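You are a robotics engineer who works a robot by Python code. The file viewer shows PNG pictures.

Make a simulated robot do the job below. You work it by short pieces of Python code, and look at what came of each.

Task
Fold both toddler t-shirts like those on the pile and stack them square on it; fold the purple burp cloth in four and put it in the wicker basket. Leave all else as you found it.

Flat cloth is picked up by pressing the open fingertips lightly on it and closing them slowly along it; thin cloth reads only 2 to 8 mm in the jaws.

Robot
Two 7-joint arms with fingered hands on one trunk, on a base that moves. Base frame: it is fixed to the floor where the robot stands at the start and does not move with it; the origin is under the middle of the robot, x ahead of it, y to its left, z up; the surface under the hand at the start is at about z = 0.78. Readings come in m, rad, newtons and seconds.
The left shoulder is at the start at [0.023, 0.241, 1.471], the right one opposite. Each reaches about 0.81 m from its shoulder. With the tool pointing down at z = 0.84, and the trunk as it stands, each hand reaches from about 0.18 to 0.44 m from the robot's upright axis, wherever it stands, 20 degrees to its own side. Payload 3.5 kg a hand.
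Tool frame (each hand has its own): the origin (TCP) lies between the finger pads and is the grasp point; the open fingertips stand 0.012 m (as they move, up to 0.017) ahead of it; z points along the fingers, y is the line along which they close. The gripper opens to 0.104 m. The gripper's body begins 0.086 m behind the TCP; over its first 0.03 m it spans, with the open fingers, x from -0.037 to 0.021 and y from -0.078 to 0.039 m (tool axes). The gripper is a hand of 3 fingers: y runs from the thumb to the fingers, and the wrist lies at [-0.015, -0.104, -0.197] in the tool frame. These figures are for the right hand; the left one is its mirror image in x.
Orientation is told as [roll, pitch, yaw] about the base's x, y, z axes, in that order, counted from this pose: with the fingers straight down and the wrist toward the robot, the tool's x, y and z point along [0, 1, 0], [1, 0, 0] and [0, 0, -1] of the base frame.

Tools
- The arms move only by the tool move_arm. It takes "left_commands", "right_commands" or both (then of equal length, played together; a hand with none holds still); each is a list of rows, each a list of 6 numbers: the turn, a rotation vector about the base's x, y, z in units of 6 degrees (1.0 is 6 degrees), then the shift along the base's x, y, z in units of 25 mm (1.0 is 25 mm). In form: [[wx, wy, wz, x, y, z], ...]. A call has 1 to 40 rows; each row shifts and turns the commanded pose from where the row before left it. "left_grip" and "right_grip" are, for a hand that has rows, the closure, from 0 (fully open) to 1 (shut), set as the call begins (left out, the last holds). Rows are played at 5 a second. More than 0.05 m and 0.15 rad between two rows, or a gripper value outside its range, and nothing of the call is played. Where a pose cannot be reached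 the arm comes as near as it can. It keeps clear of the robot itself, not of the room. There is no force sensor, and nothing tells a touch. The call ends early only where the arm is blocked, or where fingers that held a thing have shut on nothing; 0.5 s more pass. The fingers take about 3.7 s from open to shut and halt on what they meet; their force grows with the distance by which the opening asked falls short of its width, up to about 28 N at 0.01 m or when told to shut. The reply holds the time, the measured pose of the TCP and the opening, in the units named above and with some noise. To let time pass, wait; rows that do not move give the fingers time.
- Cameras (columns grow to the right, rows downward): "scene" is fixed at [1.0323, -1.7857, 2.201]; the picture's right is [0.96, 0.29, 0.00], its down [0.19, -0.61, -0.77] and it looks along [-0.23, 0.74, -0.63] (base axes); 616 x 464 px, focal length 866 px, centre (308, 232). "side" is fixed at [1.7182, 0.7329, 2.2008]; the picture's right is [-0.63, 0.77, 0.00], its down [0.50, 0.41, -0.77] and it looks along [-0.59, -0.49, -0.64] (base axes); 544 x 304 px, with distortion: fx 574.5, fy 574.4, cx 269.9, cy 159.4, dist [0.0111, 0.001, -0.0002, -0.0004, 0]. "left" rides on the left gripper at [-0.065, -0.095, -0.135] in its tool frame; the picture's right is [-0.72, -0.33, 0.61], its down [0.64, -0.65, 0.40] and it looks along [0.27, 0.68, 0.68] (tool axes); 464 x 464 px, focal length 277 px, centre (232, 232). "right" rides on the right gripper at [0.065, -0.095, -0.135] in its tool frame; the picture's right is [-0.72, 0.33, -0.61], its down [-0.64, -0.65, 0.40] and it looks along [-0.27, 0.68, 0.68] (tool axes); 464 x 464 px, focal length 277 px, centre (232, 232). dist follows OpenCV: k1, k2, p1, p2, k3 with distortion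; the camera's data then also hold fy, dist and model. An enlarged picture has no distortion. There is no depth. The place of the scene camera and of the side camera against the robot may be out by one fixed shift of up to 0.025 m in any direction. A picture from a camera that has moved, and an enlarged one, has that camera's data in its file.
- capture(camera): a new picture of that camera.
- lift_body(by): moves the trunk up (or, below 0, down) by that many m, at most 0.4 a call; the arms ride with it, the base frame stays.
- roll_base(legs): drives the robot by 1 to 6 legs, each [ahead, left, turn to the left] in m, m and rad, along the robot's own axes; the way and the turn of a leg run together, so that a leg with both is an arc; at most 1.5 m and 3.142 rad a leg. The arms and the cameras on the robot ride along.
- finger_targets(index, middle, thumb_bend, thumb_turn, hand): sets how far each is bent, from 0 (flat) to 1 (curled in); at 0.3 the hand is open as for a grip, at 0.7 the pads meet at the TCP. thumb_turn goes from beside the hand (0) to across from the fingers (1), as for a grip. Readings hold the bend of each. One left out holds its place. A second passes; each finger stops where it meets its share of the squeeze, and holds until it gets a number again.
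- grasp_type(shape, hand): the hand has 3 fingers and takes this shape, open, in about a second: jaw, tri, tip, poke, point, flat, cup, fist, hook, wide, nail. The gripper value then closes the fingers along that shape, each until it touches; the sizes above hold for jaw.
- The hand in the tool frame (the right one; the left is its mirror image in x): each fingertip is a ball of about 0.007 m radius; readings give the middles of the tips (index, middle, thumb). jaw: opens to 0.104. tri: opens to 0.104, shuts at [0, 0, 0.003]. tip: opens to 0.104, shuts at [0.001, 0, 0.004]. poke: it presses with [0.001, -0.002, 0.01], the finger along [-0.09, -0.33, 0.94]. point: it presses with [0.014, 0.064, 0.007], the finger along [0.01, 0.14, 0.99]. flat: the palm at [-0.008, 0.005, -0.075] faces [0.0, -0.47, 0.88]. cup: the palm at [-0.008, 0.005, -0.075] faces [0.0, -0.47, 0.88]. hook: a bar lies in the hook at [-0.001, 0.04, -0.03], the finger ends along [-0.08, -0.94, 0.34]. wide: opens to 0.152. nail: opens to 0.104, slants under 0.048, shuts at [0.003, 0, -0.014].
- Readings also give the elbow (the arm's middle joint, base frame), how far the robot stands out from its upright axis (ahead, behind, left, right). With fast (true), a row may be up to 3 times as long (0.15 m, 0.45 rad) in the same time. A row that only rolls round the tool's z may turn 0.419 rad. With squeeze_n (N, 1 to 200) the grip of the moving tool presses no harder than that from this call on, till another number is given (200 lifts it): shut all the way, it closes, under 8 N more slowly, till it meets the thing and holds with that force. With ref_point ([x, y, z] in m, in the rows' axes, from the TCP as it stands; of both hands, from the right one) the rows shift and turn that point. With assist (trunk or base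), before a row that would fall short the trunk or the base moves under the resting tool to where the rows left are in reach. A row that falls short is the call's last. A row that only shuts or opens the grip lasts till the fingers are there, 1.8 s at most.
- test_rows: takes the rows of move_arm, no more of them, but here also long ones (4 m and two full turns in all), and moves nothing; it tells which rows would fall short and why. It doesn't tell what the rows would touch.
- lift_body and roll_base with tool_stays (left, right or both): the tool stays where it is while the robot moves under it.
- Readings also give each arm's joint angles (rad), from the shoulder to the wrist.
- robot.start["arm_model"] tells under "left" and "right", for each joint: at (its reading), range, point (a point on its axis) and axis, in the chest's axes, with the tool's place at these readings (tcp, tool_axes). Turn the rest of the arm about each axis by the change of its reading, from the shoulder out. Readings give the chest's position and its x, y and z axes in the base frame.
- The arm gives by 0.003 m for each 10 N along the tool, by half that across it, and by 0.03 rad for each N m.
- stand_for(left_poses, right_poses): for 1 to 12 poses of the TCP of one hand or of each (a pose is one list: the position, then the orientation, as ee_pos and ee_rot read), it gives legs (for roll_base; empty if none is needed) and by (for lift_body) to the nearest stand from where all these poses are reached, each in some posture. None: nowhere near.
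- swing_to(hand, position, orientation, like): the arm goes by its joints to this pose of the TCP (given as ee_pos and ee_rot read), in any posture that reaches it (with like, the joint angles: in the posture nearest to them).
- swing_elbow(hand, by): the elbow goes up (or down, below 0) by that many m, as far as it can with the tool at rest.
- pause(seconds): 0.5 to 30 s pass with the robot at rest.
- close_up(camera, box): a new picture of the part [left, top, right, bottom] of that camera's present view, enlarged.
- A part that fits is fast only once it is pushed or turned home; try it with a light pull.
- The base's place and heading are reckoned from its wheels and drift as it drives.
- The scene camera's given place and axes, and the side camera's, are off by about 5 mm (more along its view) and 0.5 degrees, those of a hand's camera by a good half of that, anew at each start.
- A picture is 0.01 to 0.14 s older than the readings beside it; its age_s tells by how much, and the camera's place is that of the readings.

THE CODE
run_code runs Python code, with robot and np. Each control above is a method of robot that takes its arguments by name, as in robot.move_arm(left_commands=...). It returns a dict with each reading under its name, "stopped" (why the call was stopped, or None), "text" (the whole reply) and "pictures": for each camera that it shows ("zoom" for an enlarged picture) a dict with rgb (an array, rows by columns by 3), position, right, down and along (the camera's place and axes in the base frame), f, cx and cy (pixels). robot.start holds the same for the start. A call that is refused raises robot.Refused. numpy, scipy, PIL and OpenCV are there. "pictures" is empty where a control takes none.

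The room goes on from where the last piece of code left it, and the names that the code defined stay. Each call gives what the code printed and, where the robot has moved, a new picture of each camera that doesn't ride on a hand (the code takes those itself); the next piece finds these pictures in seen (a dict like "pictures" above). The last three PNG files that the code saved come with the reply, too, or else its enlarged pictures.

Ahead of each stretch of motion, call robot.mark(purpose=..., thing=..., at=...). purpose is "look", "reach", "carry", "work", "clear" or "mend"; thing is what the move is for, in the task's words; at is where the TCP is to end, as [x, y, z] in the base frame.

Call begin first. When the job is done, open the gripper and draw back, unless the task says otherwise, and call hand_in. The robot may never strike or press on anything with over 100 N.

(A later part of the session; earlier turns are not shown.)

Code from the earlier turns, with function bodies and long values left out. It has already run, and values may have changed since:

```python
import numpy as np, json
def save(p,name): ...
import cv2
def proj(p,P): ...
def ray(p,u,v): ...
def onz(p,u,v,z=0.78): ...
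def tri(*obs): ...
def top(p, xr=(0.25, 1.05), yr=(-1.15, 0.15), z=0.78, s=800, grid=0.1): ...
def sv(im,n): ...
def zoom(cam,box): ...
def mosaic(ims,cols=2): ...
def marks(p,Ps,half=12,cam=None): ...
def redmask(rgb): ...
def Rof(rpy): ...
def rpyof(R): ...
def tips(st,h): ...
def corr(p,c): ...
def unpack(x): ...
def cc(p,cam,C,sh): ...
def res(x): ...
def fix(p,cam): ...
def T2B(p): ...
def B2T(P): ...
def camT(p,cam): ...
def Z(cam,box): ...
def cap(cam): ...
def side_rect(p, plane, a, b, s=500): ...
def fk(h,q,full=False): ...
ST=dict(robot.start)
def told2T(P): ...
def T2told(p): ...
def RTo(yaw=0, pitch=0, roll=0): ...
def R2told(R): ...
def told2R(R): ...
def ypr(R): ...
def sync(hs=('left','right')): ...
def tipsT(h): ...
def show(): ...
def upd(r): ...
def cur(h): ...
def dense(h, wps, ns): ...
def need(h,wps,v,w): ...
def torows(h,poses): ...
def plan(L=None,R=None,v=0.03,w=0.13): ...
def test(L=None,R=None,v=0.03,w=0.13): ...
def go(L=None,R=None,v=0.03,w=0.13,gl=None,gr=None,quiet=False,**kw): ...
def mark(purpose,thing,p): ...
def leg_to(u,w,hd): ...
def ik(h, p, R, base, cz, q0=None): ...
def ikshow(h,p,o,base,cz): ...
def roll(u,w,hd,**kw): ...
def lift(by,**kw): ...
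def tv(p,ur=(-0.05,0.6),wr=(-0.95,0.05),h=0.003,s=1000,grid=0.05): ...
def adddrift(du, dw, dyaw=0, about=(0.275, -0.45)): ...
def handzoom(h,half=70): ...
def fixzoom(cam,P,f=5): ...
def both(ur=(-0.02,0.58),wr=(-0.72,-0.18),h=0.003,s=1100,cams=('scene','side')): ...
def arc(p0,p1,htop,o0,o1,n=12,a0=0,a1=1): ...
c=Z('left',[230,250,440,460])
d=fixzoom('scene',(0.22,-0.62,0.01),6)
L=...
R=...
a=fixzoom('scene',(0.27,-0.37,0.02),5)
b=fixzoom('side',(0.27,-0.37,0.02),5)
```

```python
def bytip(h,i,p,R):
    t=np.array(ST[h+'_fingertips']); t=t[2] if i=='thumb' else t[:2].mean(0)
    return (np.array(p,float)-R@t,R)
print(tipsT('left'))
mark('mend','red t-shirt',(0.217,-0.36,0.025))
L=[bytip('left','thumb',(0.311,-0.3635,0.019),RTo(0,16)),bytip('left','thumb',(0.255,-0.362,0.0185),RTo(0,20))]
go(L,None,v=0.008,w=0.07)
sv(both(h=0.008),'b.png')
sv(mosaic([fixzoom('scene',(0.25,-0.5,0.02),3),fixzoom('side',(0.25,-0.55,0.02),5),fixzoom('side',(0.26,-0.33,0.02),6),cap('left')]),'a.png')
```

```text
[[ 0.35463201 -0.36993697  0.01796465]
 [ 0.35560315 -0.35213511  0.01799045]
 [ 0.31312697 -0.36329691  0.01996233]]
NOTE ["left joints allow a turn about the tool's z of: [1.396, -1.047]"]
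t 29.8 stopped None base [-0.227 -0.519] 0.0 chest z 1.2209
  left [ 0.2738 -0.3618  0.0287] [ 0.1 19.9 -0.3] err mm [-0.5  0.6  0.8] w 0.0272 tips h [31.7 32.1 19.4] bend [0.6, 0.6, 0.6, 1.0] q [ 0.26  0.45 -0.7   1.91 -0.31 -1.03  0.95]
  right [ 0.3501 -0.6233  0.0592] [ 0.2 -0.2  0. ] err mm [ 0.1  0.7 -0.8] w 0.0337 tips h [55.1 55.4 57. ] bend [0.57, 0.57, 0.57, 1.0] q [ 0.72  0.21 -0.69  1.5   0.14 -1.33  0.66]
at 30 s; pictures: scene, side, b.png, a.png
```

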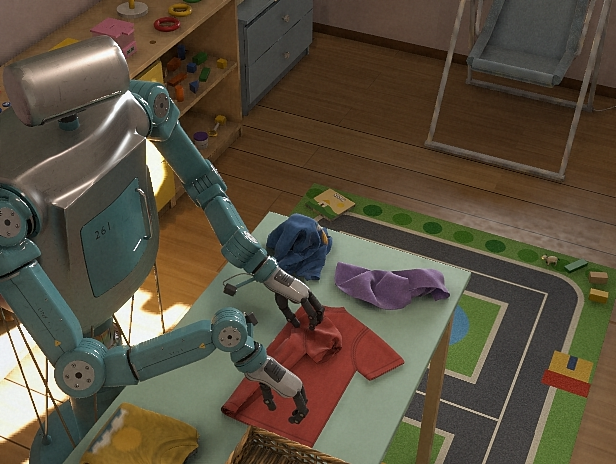

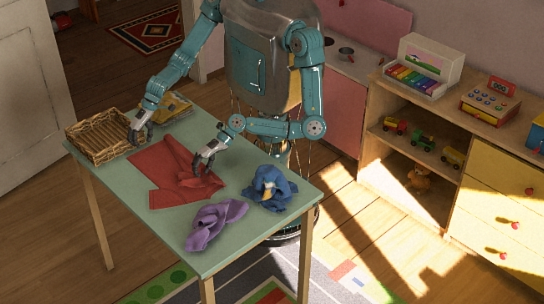

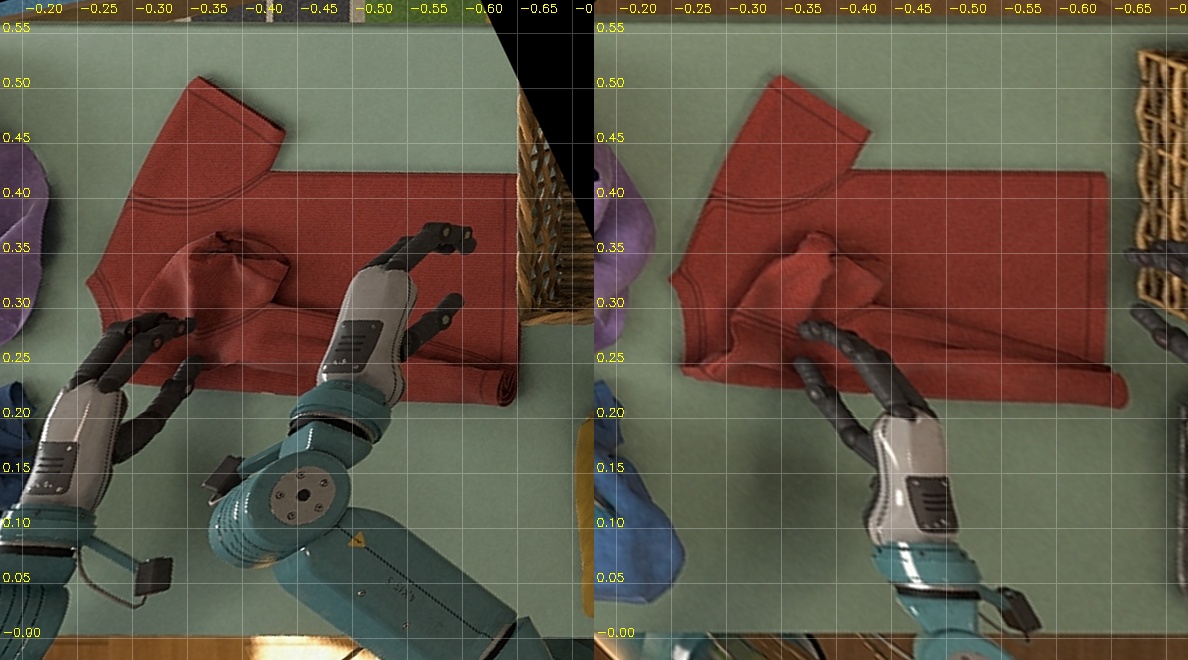

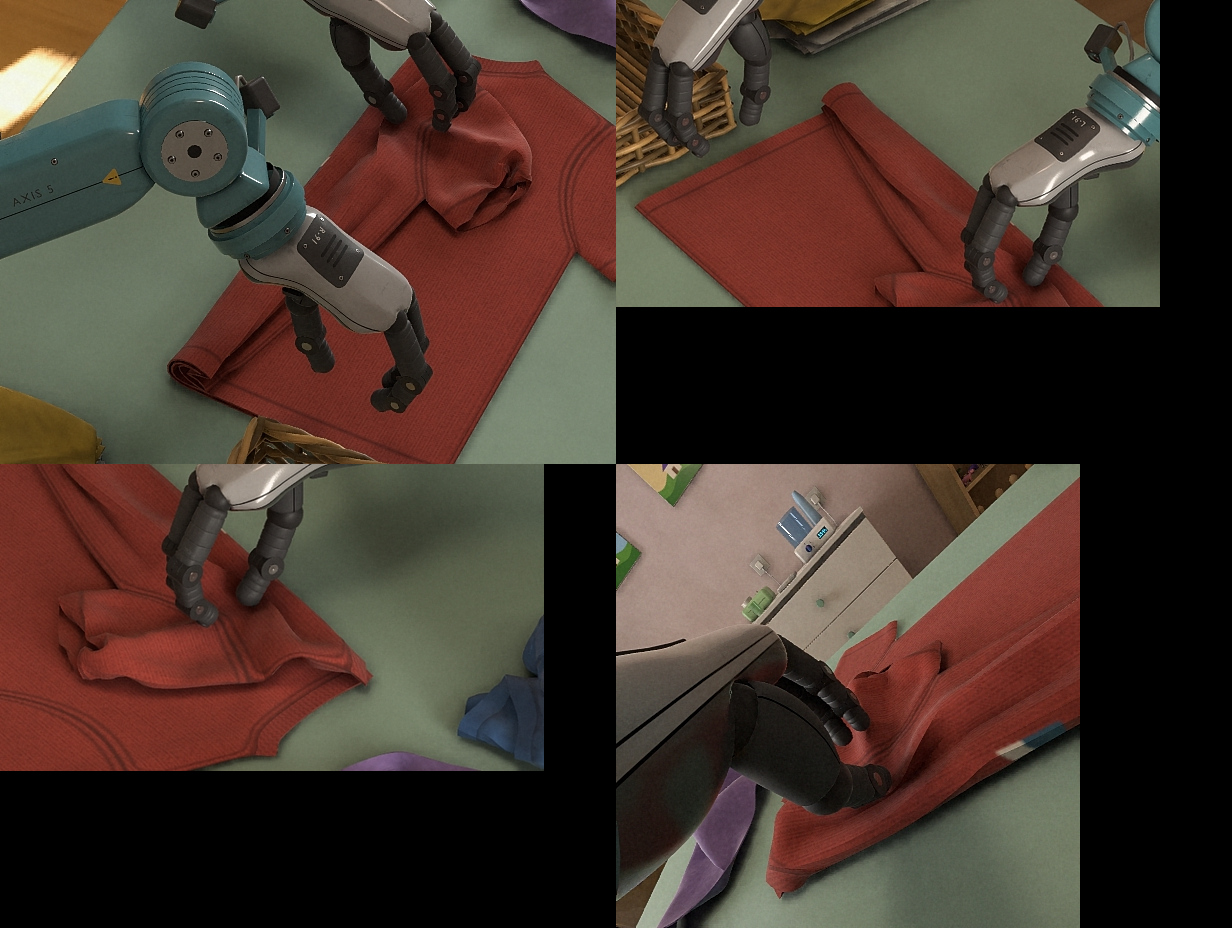

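```python
L=[bytip('left','thumb',(0.225,-0.361,0.017),RTo(0,24)),bytip('left','thumb',(0.197,-0.360,0.0165),RTo(0,28))]
go(L,None,v=0.007,w=0.07)
sv(both(h=0.008),'b.png')
sv(mosaic([fixzoom('scene',(0.25,-0.5,0.02),3),fixzoom('side',(0.25,-0.55,0.02),5),fixzoom('side',(0.26,-0.33,0.02),6),cap('left')]),'a.png')
```

```text
NOTE ["left joints allow a turn about the tool's z of: [1.92, -0.873]"]
t 32.5 stopped None base [-0.227 -0.519] 0.0 chest z 1.2207
  left [ 0.214  -0.3595  0.0288] [-0.1 27.7  0.1] err mm [-0.8  0.9  0.4] w 0.0272 tips h [34.5 35.1 17. ] bend [0.6, 0.6, 0.6, 1.0] q [ 0.02  0.49 -0.7   2.05 -0.65 -0.94  1.12]
  right [ 0.3501 -0.6233  0.059 ] [ 0.2 -0.2  0. ] err mm [ 0.1  0.7 -1. ] w 0.0337 tips h [54.9 55.2 56.8] bend [0.57, 0.57, 0.57, 1.0] q [ 0.72  0.21 -0.69  1.5   0.14 -1.33  0.66]
at 32 s; pictures: scene, side, b.png, a.png
```

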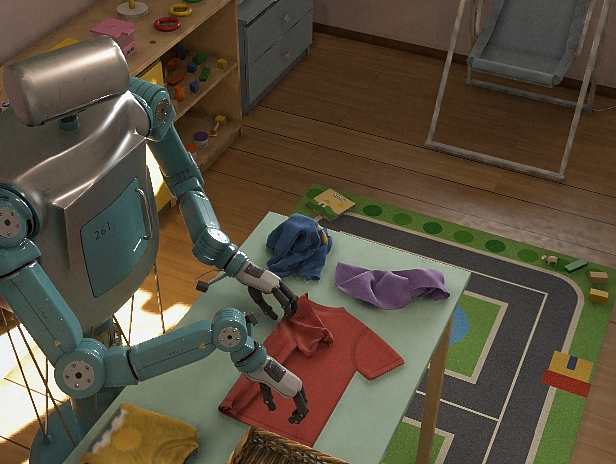

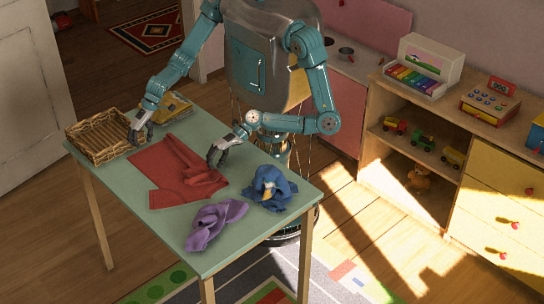

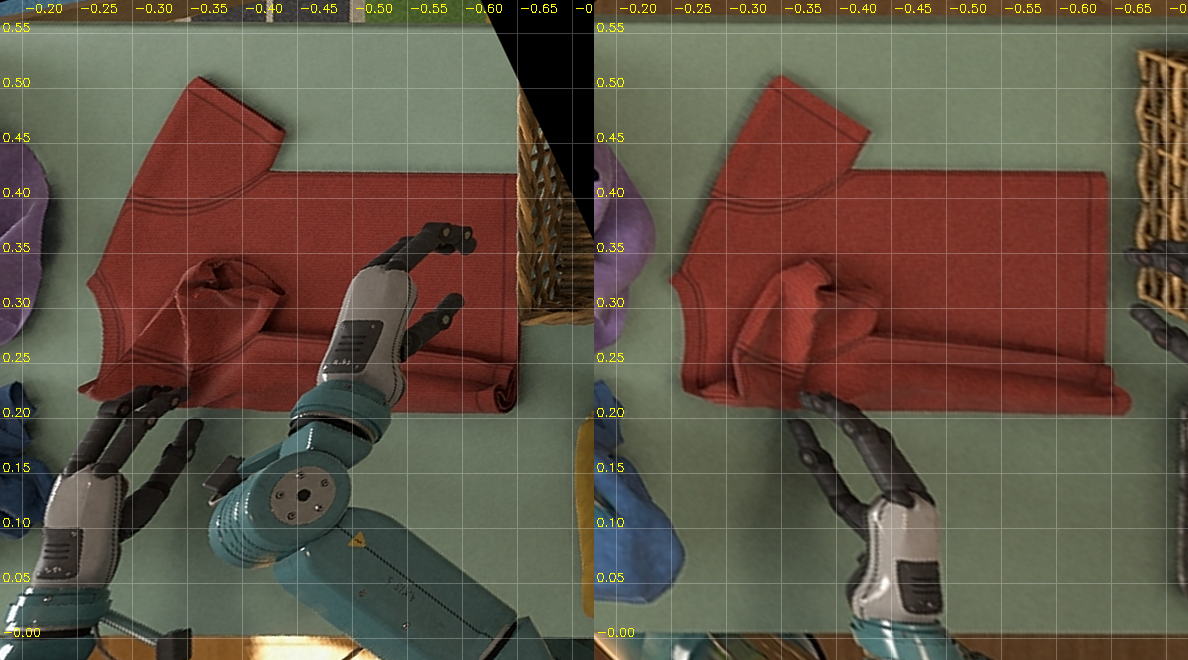

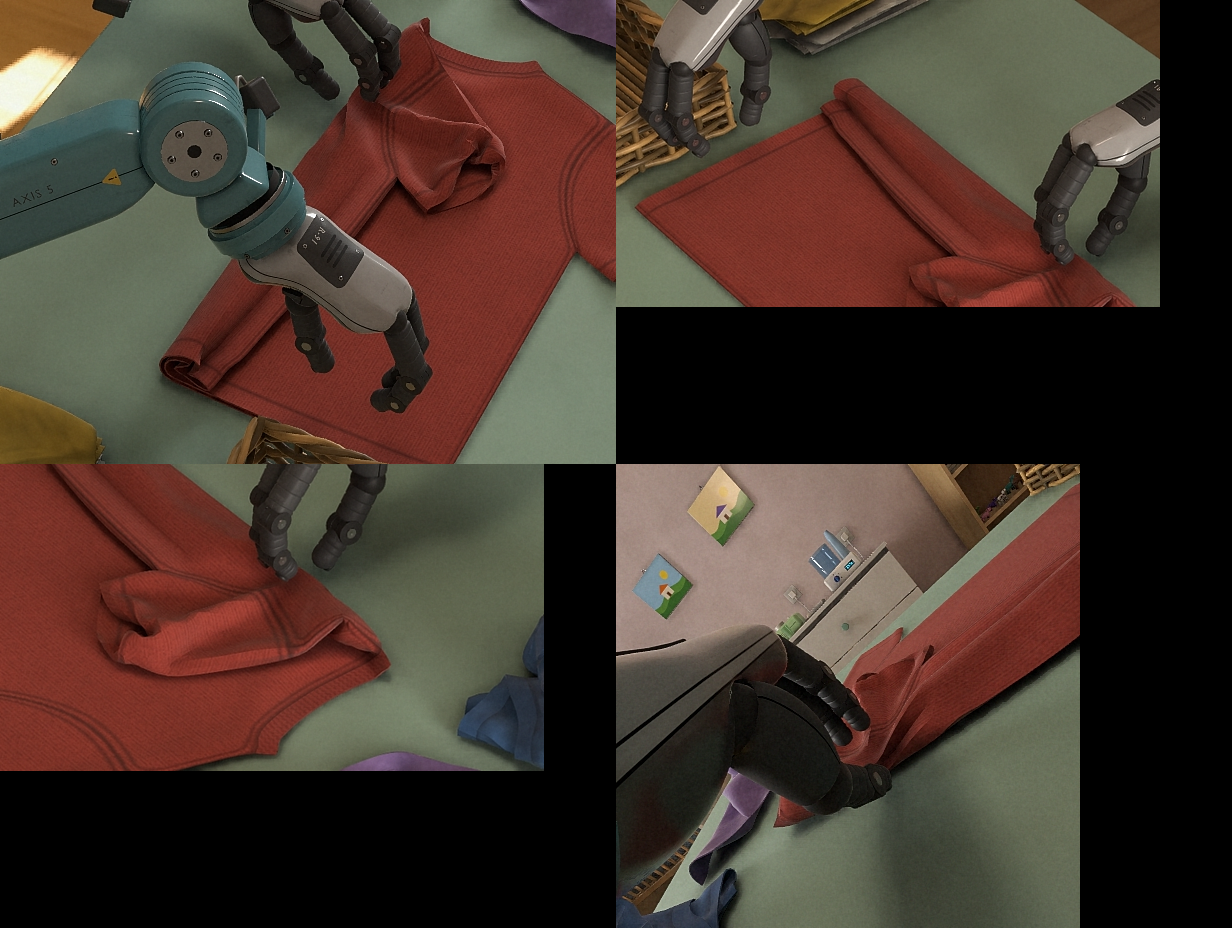

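```python
a=fixzoom('scene',(0.29,-0.37,0.02),6);b=fixzoom('side',(0.29,-0.37,0.02),6);c=fixzoom('scene',(0.235,-0.62,0.01),6);d=fixzoom('side',(0.235,-0.62,0.01),6)
def up(p,k=2,gain=1.3):
    q=dict(p); q['rgb']=np.clip(cv2.resize(p['rgb'],None,fx=k,fy=k,interpolation=cv2.INTER_CUBIC).astype(float)*gain,0,255).astype(np.uint8)
    q['f']=p['f']*k;q['cx']=p['cx']*k;q['cy']=p['cy']*k
    if 'fy' in p:q['fy']=p['fy']*k
    return q
def crop(p,P,half):
    u,v=proj(p,P);H,W=p['rgb'].shape[:2]; hx=min(half,W//2);hy=min(half,H//2)
    x0=int(min(max(u-hx,0),W-2*hx));y0=int(min(max(v-hy,0),H-2*hy))
    q=dict(p);q['rgb']=p['rgb'][y0:y0+2*hy,x0:x0+2*hx];q['cx']=p['cx']-x0;q['cy']=p['cy']-y0;return q
A=up(crop(a,(0.30,-0.37,0.02),150));B=up(crop(b,(0.30,-0.37,0.02),150));C=up(crop(c,(0.235,-0.63,0.01),150));D=up(crop(d,(0.235,-0.63,0.01),150))
sv(mosaic([A,B,C,D]),'a.png')
sv(mosaic([cap('right'),Z('left',[190,130,350,290])]),'b.png')
```

```text
at 32 s; pictures: a.png, b.png
```

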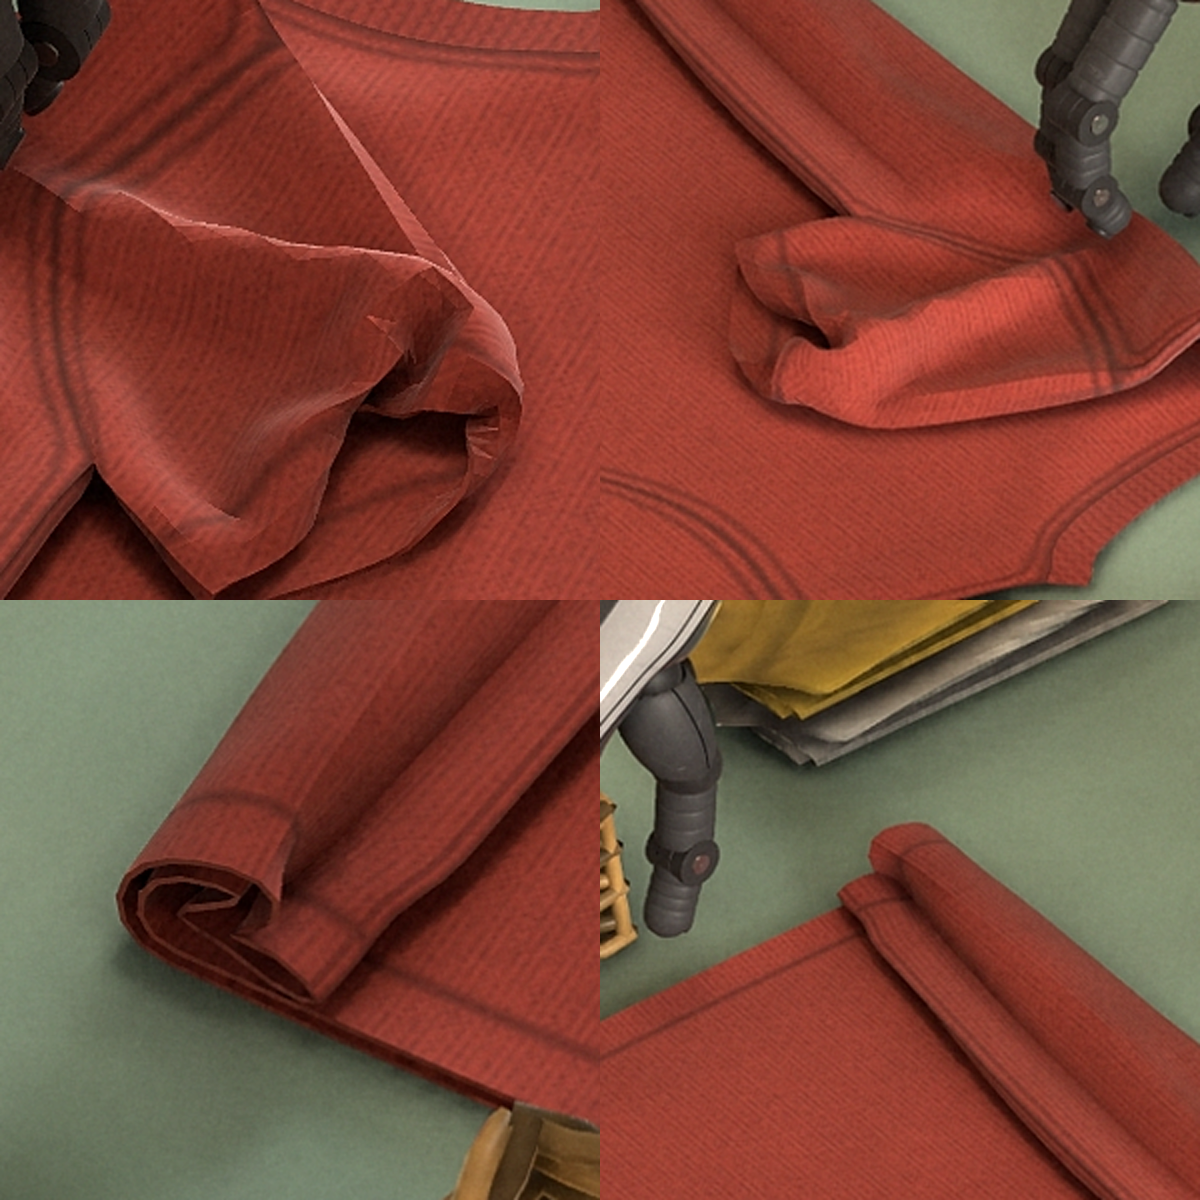

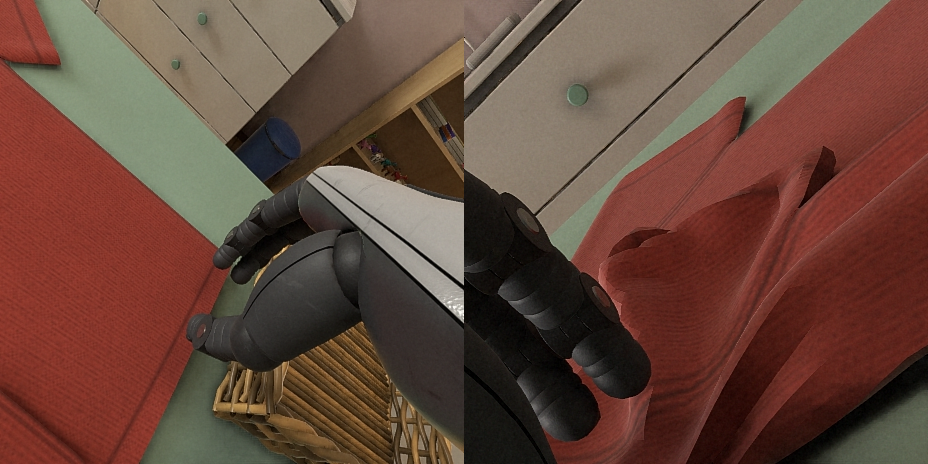

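```python
print('hem corner',tri((C,318,398),(D,240,292)))
print('S1b',tri((A,218,594),(B,137,238)))
print('armpit',tri((A,94,464),(B,250,214)))
print('cuff notch',tri((A,365,403),(B,228,345)))
print('bulb',tri((A,495,410),(B,185,370)))
print('ridge',tri((A,430,265),(B,262,322)))
print('bulge',tri((C,215,262),(D,272,240)))
sv(np.hstack([tv(A,(0.2,0.38),(-0.46,-0.28),0.015,3000),tv(B,(0.2,0.38),(-0.46,-0.28),0.015,3000)]),'a.png')
```

```text
hem corner (array([ 0.24772663, -0.6473336 ,  0.01049805]), [np.float64(0.00010318571442805927), np.float64(0.00010318571442791399)])
S1b (array([ 0.31380748, -0.43809754,  0.0143201 ]), [np.float64(0.0010518128966941639), np.float64(0.0010518128966941537)])
armpit (array([ 0.28140871, -0.4211948 ,  0.01687262]), [np.float64(7.11356638861403e-05), np.float64(7.113566388643926e-05)])
cuff notch (array([ 0.31936097, -0.38152333,  0.01168615]), [np.float64(0.0007011145802549534), np.float64(0.0007011145802549598)])
bulb (array([ 0.34143773, -0.37589354,  0.01652549]), [np.float64(0.0015855202664772502), np.float64(0.001585520266477063)])
ridge (array([ 0.32132223, -0.36162561,  0.03317049]), [np.float64(0.0017514432655440365), np.float64(0.0017514432655439541)])
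bulge (array([ 0.23074922, -0.64400864,  0.02916251]), [np.float64(0.004171526666607121), np.float64(0.004171526666607051)])
at 32 s; pictures: a.png
```

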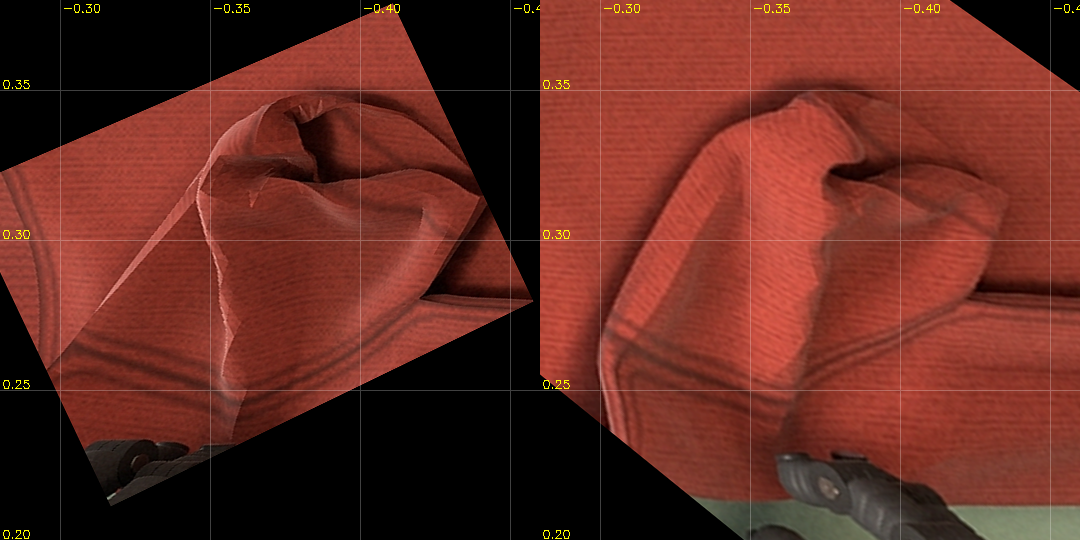

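```python
mark('mend','red t-shirt',(0.333,-0.402,0.018))
L=[((0.215,-0.362,0.058),RTo(0,20)),((0.315,-0.398,0.062),RTo(0,0)),((0.333,-0.402,0.045),RTo(0,-3)),((0.333,-0.402,0.0185),RTo(0,-3))]
R=[((0.32,-0.625,0.06),RTo(0,0)),((0.26,-0.626,0.055),RTo(0,-3)),((0.2525,-0.626,0.042),RTo(0,-3)),((0.2515,-0.626,0.018),RTo(0,-3))]
go(L,R,v=[0.015,0.025,0.015,0.006],gl=0.65,gr=0.82)
sv(mosaic([handzoom('left',60),handzoom('right',60),fixzoom('scene',(0.33,-0.40,0.02),6),fixzoom('scene',(0.25,-0.626,0.02),6)]),'a.png')
```

```text
NOTE ["left joints allow a turn about the tool's z of: [1.571, -1.396]", "right joints allow a turn about the tool's z of: [1.396, -2.618]"]
t 35.8 stopped None base [-0.227 -0.519] 0.0 chest z 1.2215
  left [ 0.3323 -0.4006  0.0186] [-0.  -3.3 -0. ] err mm [-0.7  1.4  0.1] w 0.037 tips h [13.8 13.6 16.7] bend [0.56, 0.56, 0.56, 1.0] q [ 0.64  0.2  -0.67  1.46  0.12 -1.29  0.65]
  right [ 0.2519 -0.6257  0.0178] [ 0.3 -2.9 -0. ] err mm [ 0.4  0.3 -0.2] w 0.0172 tips h [12.8 12.8 15.1] bend [0.62, 0.63, 0.63, 1.0] q [ 0.47  0.31 -0.74  1.8   0.06 -1.41  0.77]
at 36 s; pictures: scene, side, a.png
```

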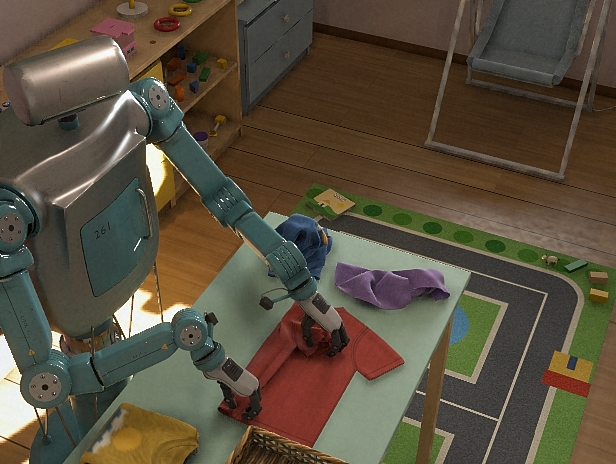

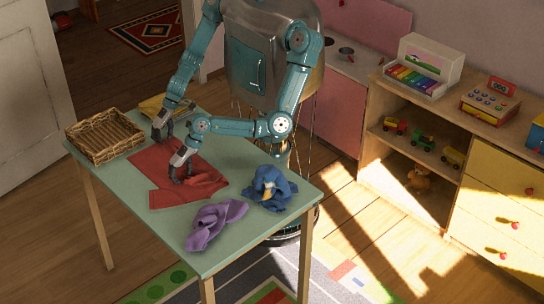

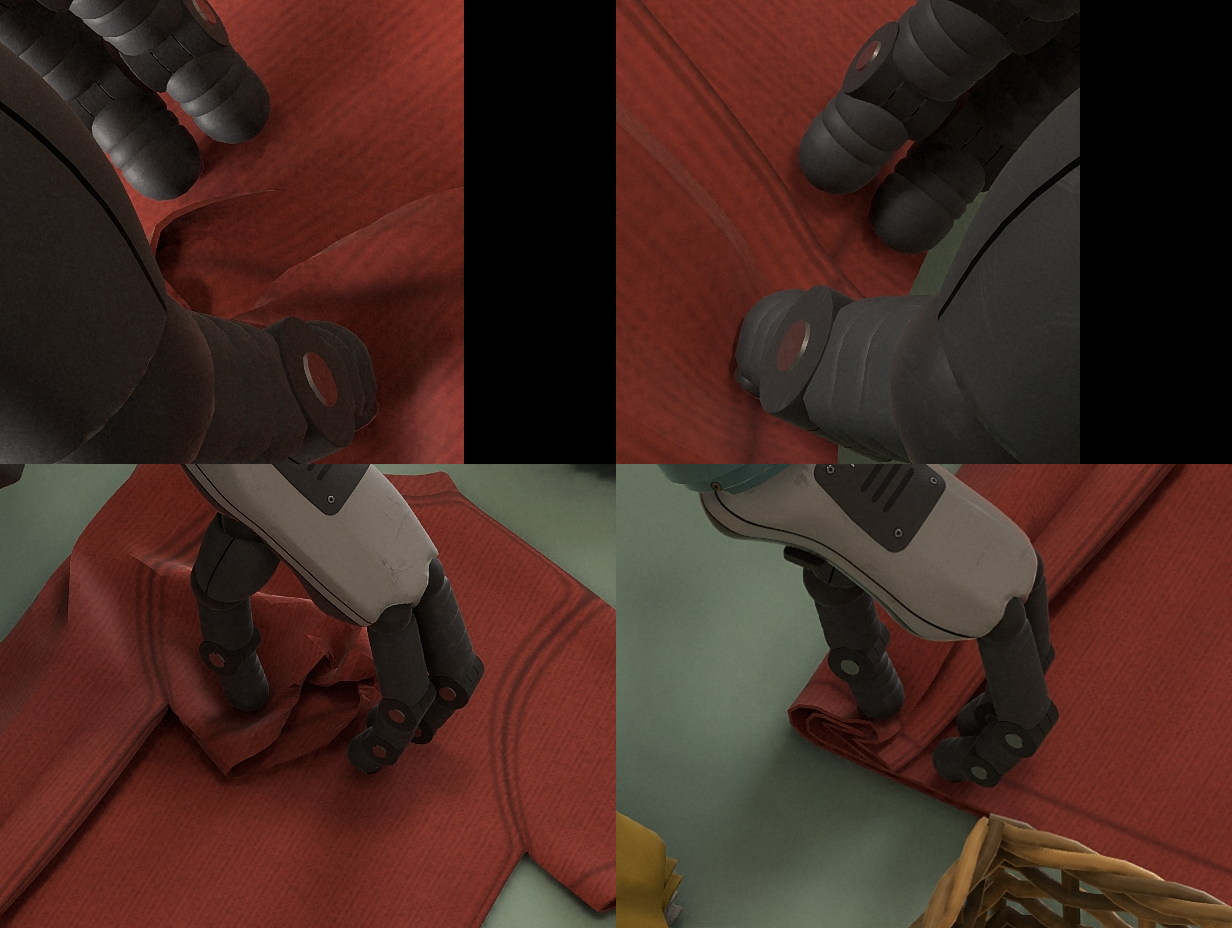

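```python
R=[((0.2535,-0.626,0.034),RTo(0,-5)),((0.270,-0.626,0.032),RTo(0,-8)),((0.270,-0.626,0.021),RTo(0,-8)),((0.252,-0.626,0.020),RTo(0,-6)),((0.250,-0.626,0.017),RTo(0,-3))]
go(None,R,v=[0.01,0.01,0.006,0.005,0.003])
sv(mosaic([handzoom('right',60),fixzoom('scene',(0.25,-0.626,0.02),6)]),'a.png')
```

```text
NOTE ["right joints allow a turn about the tool's z of: [1.396, -2.618]"]
t 38.7 stopped None base [-0.227 -0.519] 0.0 chest z 1.2206
  left [ 0.3323 -0.4007  0.0189] [-0.1 -3.3 -0. ] err mm [-0.7  1.3  0.4] w 0.037 tips h [14.1 13.9 17. ] bend [0.56, 0.56, 0.56, 1.0] q [ 0.65  0.2  -0.67  1.46  0.13 -1.29  0.65]
  right [ 0.2503 -0.6259  0.0167] [ 0.2 -3.1 -0.2] err mm [ 0.3  0.1 -0.3] w 0.0186 tips h [11.7 11.7 14.6] bend [0.62, 0.62, 0.63, 1.0] q [ 0.47  0.32 -0.75  1.8   0.07 -1.41  0.78]
at 39 s; pictures: scene, side, a.png
```

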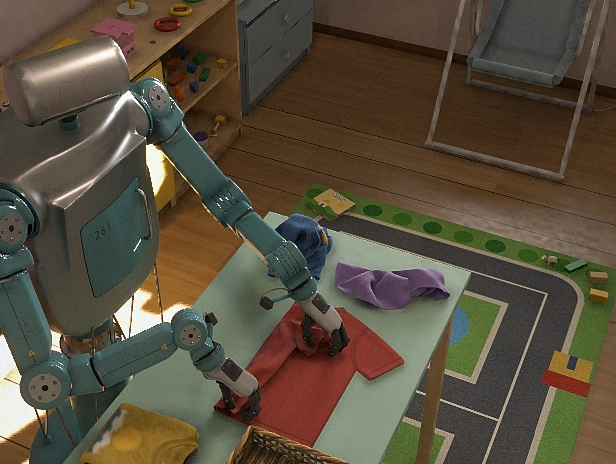

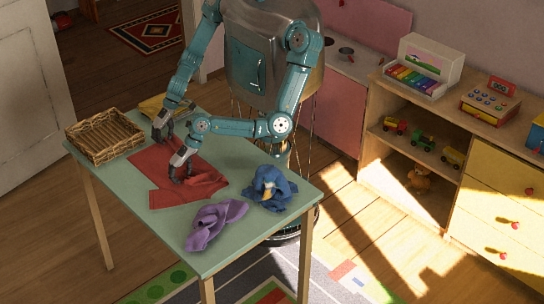

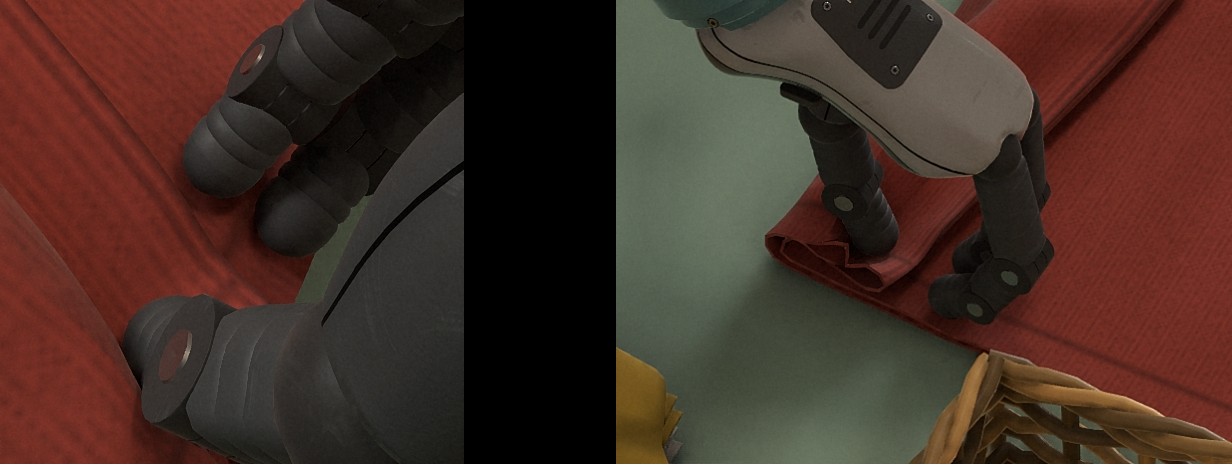

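```python
pl=(0.316,-0.402,0.0172);pr=(0.243,-0.626,0.017)
go([(pl,RTo(0,-3))]+[(pl,RTo(0,-3))]*3,[(pr,RTo(0,-3))]*4,v=0.0028,gl=1,gr=1)
sv(mosaic([handzoom('left',60),handzoom('right',60),fixzoom('scene',(0.33,-0.40,0.02),6),fixzoom('scene',(0.25,-0.626,0.02),6)]),'a.png')
go([((0.305,-0.402,0.05),RTo(0,-6))],[((0.237,-0.626,0.035),RTo(0,-6))],v=0.009)
sv(mosaic([handzoom('left',110),handzoom('right',110),fixzoom('scene',(0.3,-0.40,0.02),5),fixzoom('scene',(0.25,-0.626,0.02),6)]),'b.png')
```

```text
NOTE ["left joints allow a turn about the tool's z of: [1.745, -1.571]", "right joints allow a turn about the tool's z of: [1.396, -2.793]"]
t 41.2 stopped None base [-0.227 -0.519] 0.0 chest z 1.2206
  left [ 0.3155 -0.4015  0.0178] [-0.  -3.3 -0. ] err mm [-0.5  0.5  0.6] w 0.0 tips h [12.7 12.8 13.5] bend [0.68, 0.7, 0.7, 1.0] q [ 0.6   0.22 -0.67  1.54  0.11 -1.32  0.67]
  right [ 0.2429 -0.6258  0.017 ] [ 0.2 -3.1 -0.2] err mm [-0.1  0.2  0. ] w 0.0 tips h [12.6 12.6 14.7] bend [0.7, 0.71, 0.7, 1.0] q [ 0.45  0.33 -0.75  1.83  0.06 -1.42  0.79]
NOTE ["left joints allow a turn about the tool's z of: [1.92, -1.745]", "right joints allow a turn about the tool's z of: [1.047, -2.793]"]
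t 42.5 stopped None base [-0.227 -0.519] 0.0 chest z 1.2206
  left [ 0.3038 -0.4009  0.051 ] [-0.  -5.9 -0. ] err mm [-1.2  1.1  1. ] w 0.0 tips h [46.2 46.  47.1] bend [0.7, 0.7, 0.7, 1.0] q [ 0.62  0.22 -0.65  1.64  0.16 -1.48  0.65]
  right [ 0.2373 -0.6264  0.0347] [ 0.3 -5.8  0. ] err mm [ 0.3 -0.4 -0.3] w 0.0 tips h [30.3 30.2 32.7] bend [0.7, 0.71, 0.7, 1.0] q [ 0.48  0.32 -0.73  1.87  0.12 -1.52  0.77]
at 43 s; pictures: scene, side, a.png, b.png
```

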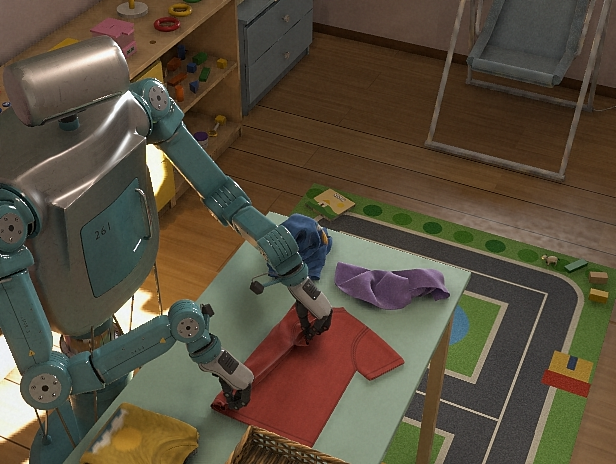

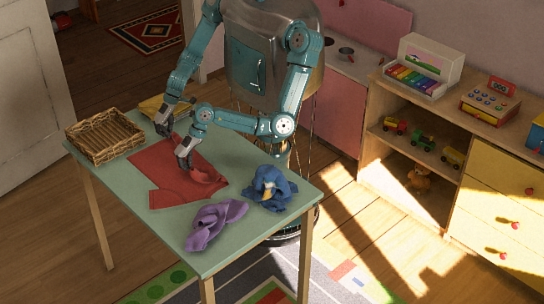

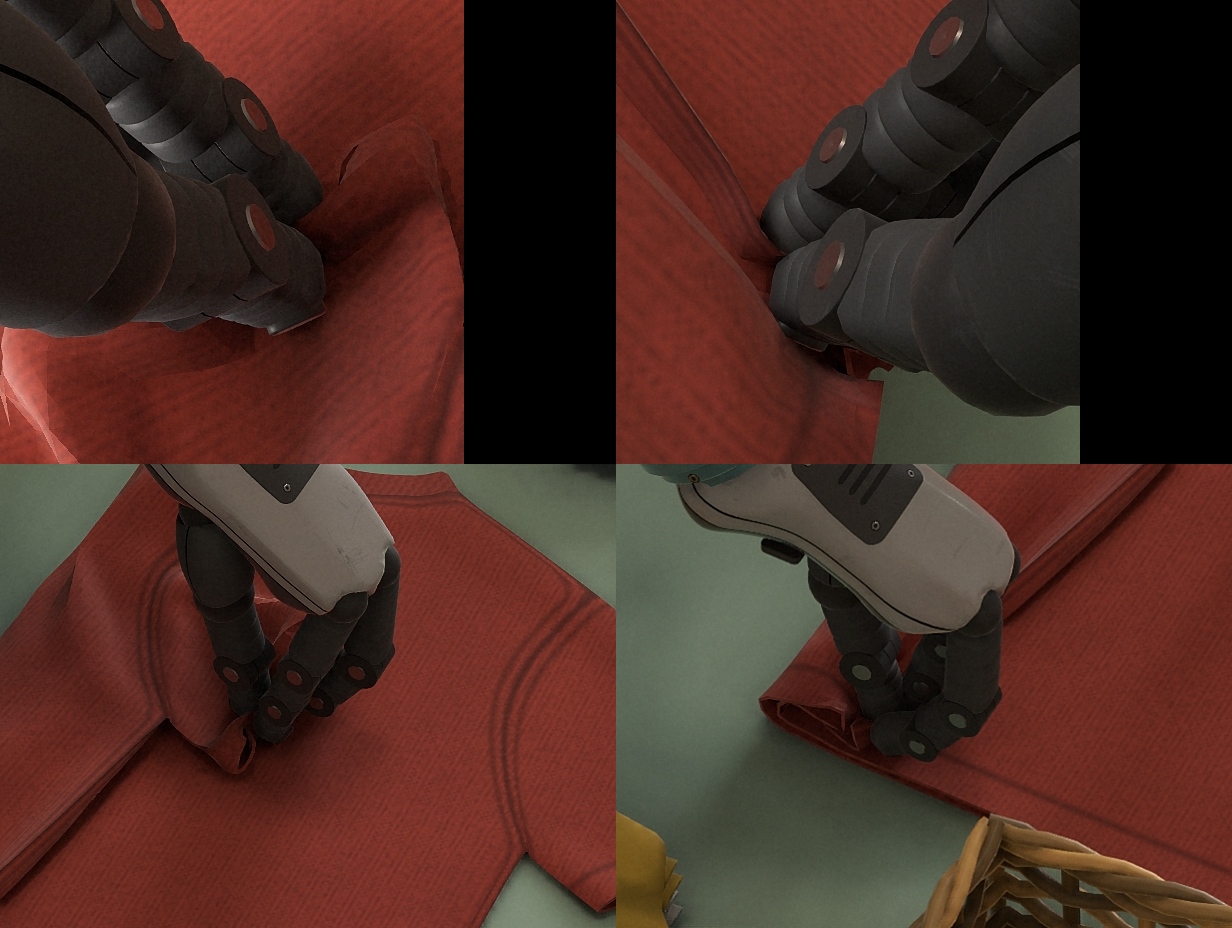

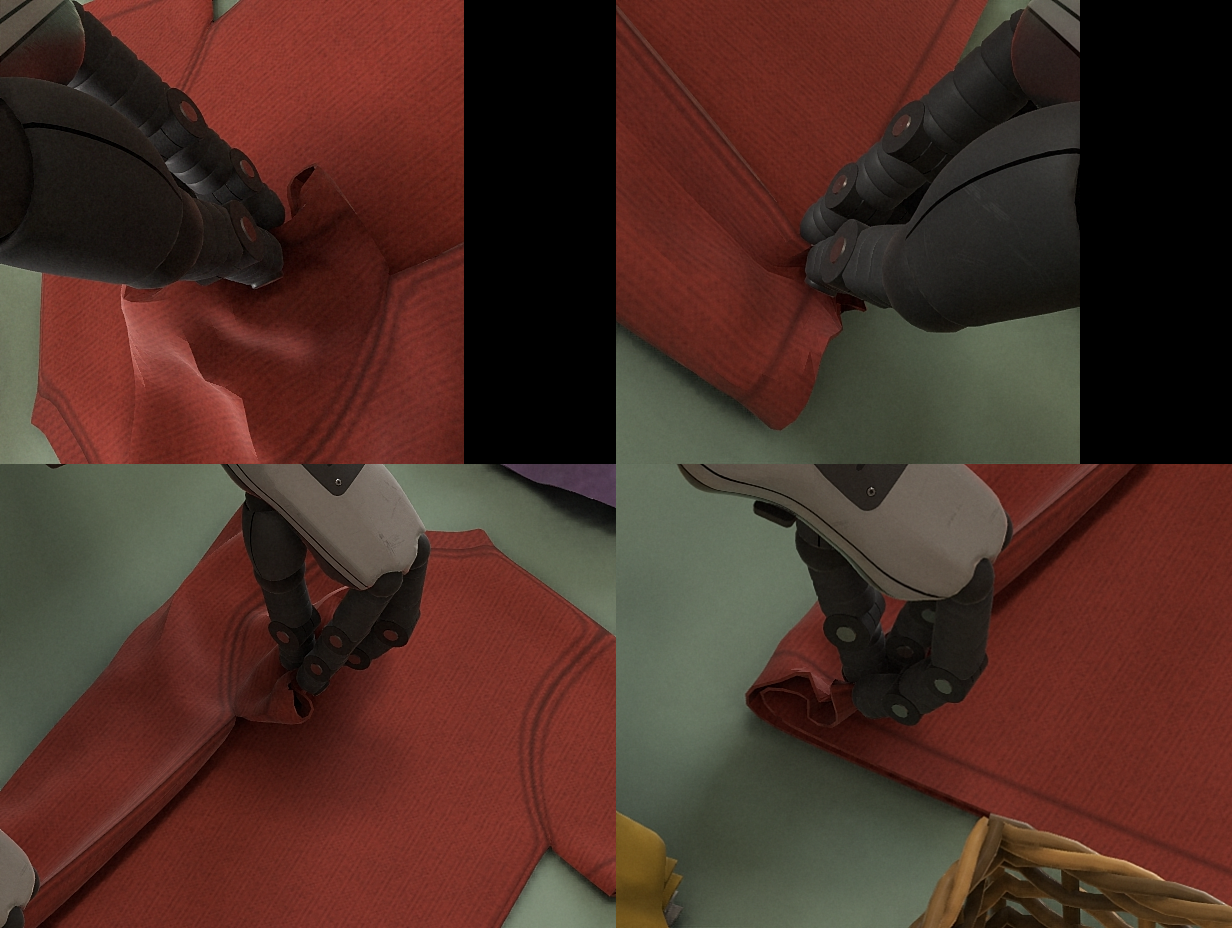

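```python
mark('mend','red t-shirt',(0.165,-0.402,0.10))
L=[((0.27,-0.402,0.09),RTo(0,-8)),((0.22,-0.402,0.115),RTo(0,-6)),((0.165,-0.402,0.103),RTo(0,-4))]
R=[((0.225,-0.627,0.056),RTo(0,-8)),((0.20,-0.628,0.066),RTo(0,-6)),((0.172,-0.628,0.058),RTo(0,-4))]
go(L,R,v=0.015)
sv(mosaic([cap('left'),cap('right'),fixzoom('scene',(0.18,-0.48,0.04),2.7),fixzoom('side',(0.18,-0.45,0.04),3.5)]),'a.png')
sv(both(),'b.png')
```

```text
NOTE ["left joints allow a turn about the tool's z of: [4.363, -0.524]", "right joints allow a turn about the tool's z of: [0.698, -4.189]"]
t 45.4 stopped None base [-0.227 -0.519] 0.0 chest z 1.2212
  left [ 0.1635 -0.4011  0.1036] [ 0.1 -4.  -0. ] err mm [-1.5  0.9  0.6] w 0.0 tips h [ 98.8  98.6 100.1] bend [0.7, 0.7, 0.7, 1.0] q [ 0.38  0.35 -0.72  2.29  0.04 -1.83  0.8 ]
  right [ 0.1721 -0.6282  0.0578] [ 0.4 -4.1 -0.1] err mm [ 0.1 -0.2 -0.2] w 0.0 tips h [53.4 53.4 55.6] bend [0.7, 0.71, 0.7, 1.0] q [ 0.35  0.39 -0.76  2.16  0.03 -1.65  0.83]
at 46 s; pictures: scene, side, a.png, b.png
```

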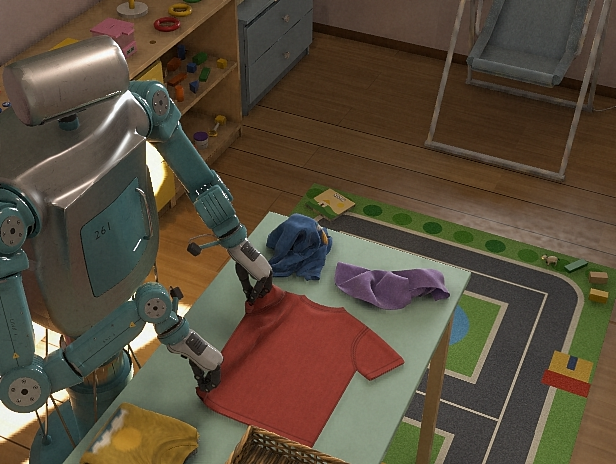

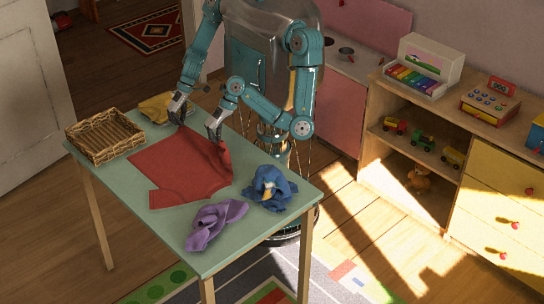

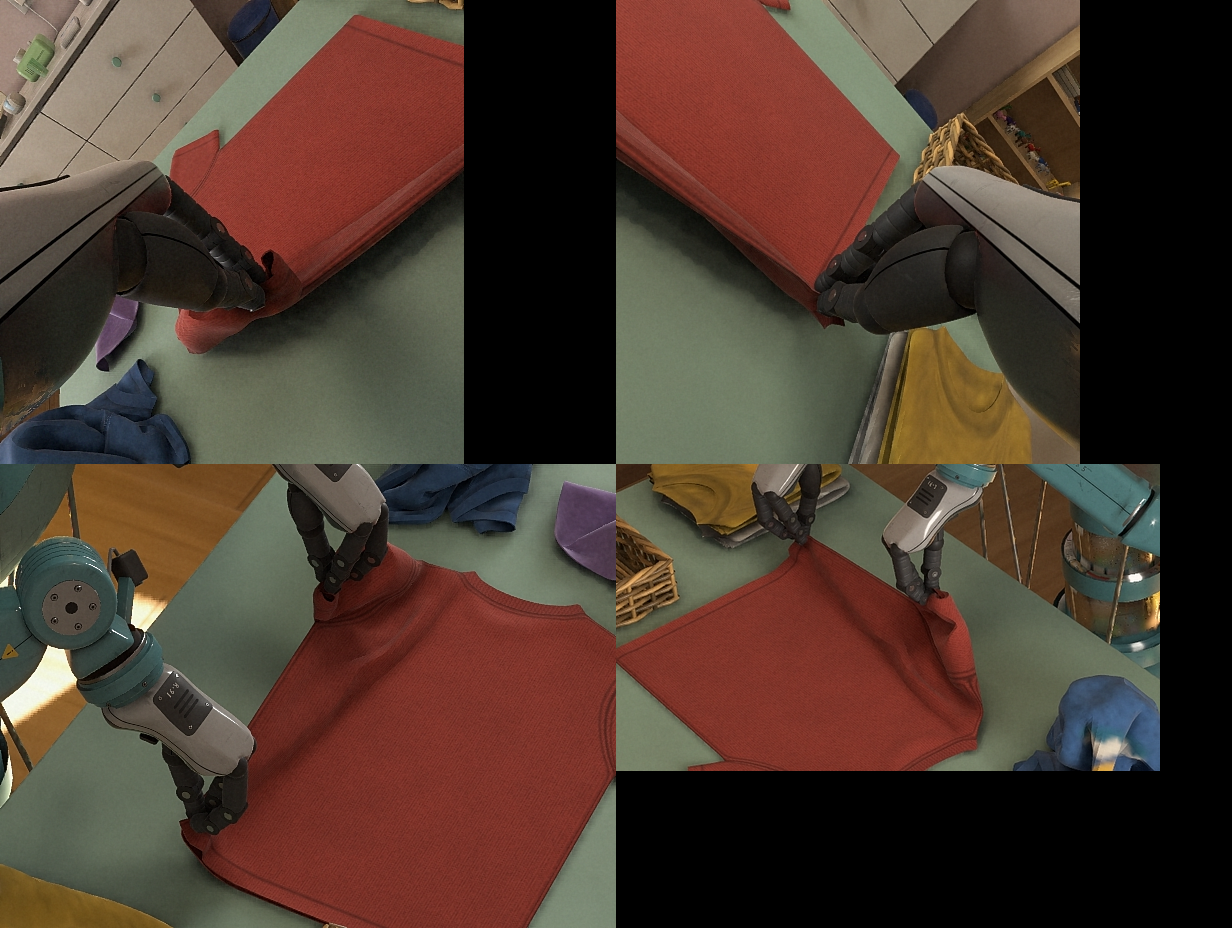

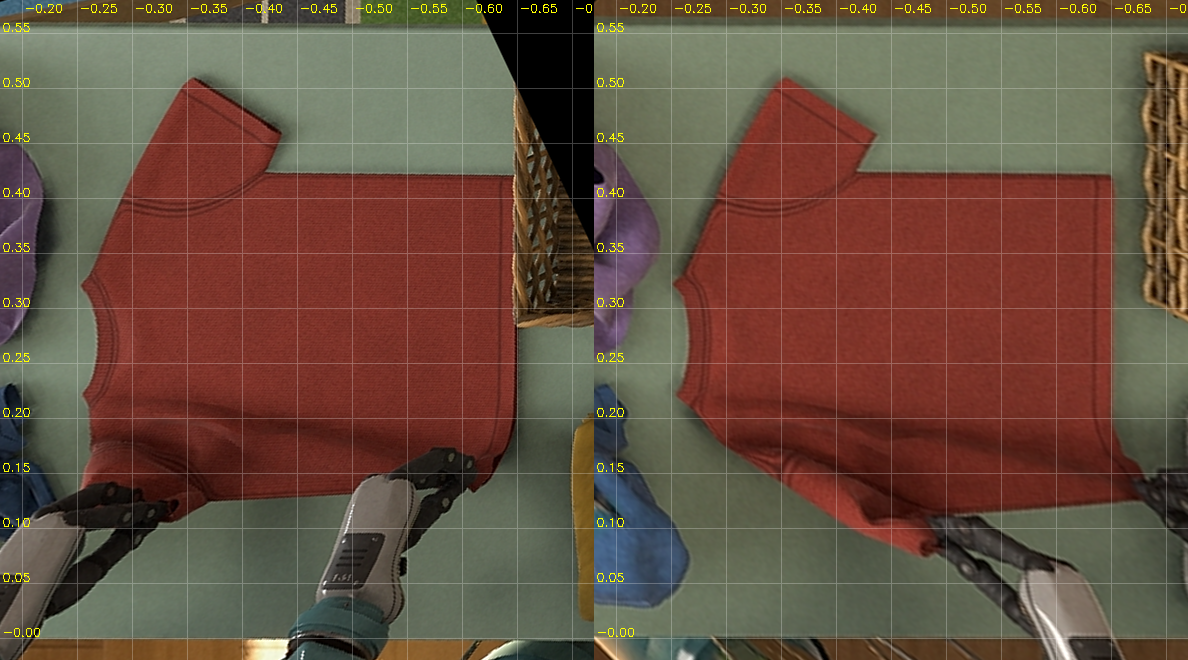

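```python
mark('work','red t-shirt',(0.278,-0.402,0.026))
L=[((0.195,-0.402,0.098),RTo(0,-13)),((0.23,-0.402,0.082),RTo(0,-22)),((0.262,-0.402,0.054),RTo(0,-31)),((0.279,-0.402,0.028),RTo(0,-36))]
R=[((0.19,-0.627,0.056),RTo(0,-13)),((0.208,-0.627,0.049),RTo(0,-22)),((0.223,-0.627,0.038),RTo(0,-31)),((0.231,-0.627,0.026),RTo(0,-36))]
t=test(L,R,v=0.015)
if 'every row' in t['text']:
    go(L,R,v=0.015,w=0.08)
    sv(mosaic([cap('left'),cap('right'),fixzoom('scene',(0.22,-0.48,0.02),2.7),fixzoom('side',(0.25,-0.38,0.02),5)]),'a.png')
    sv(both(h=0.008),'b.png')
```

```text
TEST 12 every row is in reach
left fingertips at the last pose, as now bent (base frame): [[0.621, -0.508, 0.802], [0.623, -0.49, 0.802], [0.614, -0.499, 0.808]]
right fingertips at the last pose, as now bent (base frame): [[0.543, -0.712, 0.8], [0.541, -0.728, 0.8], [0.537, -0.718, 0.805]]
NOTE ["left joints allow a turn about the tool's z of: [1.047, -0.873]", "right joints allow a turn about the tool's z of: [1.222, -1.396]"]
t 48.6 stopped None base [-0.227 -0.519] 0.0 chest z 1.2214
  left [ 0.2784 -0.4022  0.0287] [ -0.3 -35.9  -0.2] err mm [-0.6 -0.2  0.7] w 0.0 tips h [24.5 23.3 29. ] bend [0.7, 0.7, 0.7, 1.0] q [ 0.93  0.18 -0.8   1.12  0.65 -1.64  0.6 ]
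  right [ 0.231  -0.6265  0.0257] [  0.3 -35.9   0.1] err mm [ 0.   0.5 -0.3] w 0.0 tips h [21.6 21.3 26.5] bend [0.7, 0.71, 0.7, 1.0] q [ 0.77  0.22 -0.74  1.4   0.57 -1.75  0.66]
at 49 s; pictures: scene, side, a.png, b.png
```

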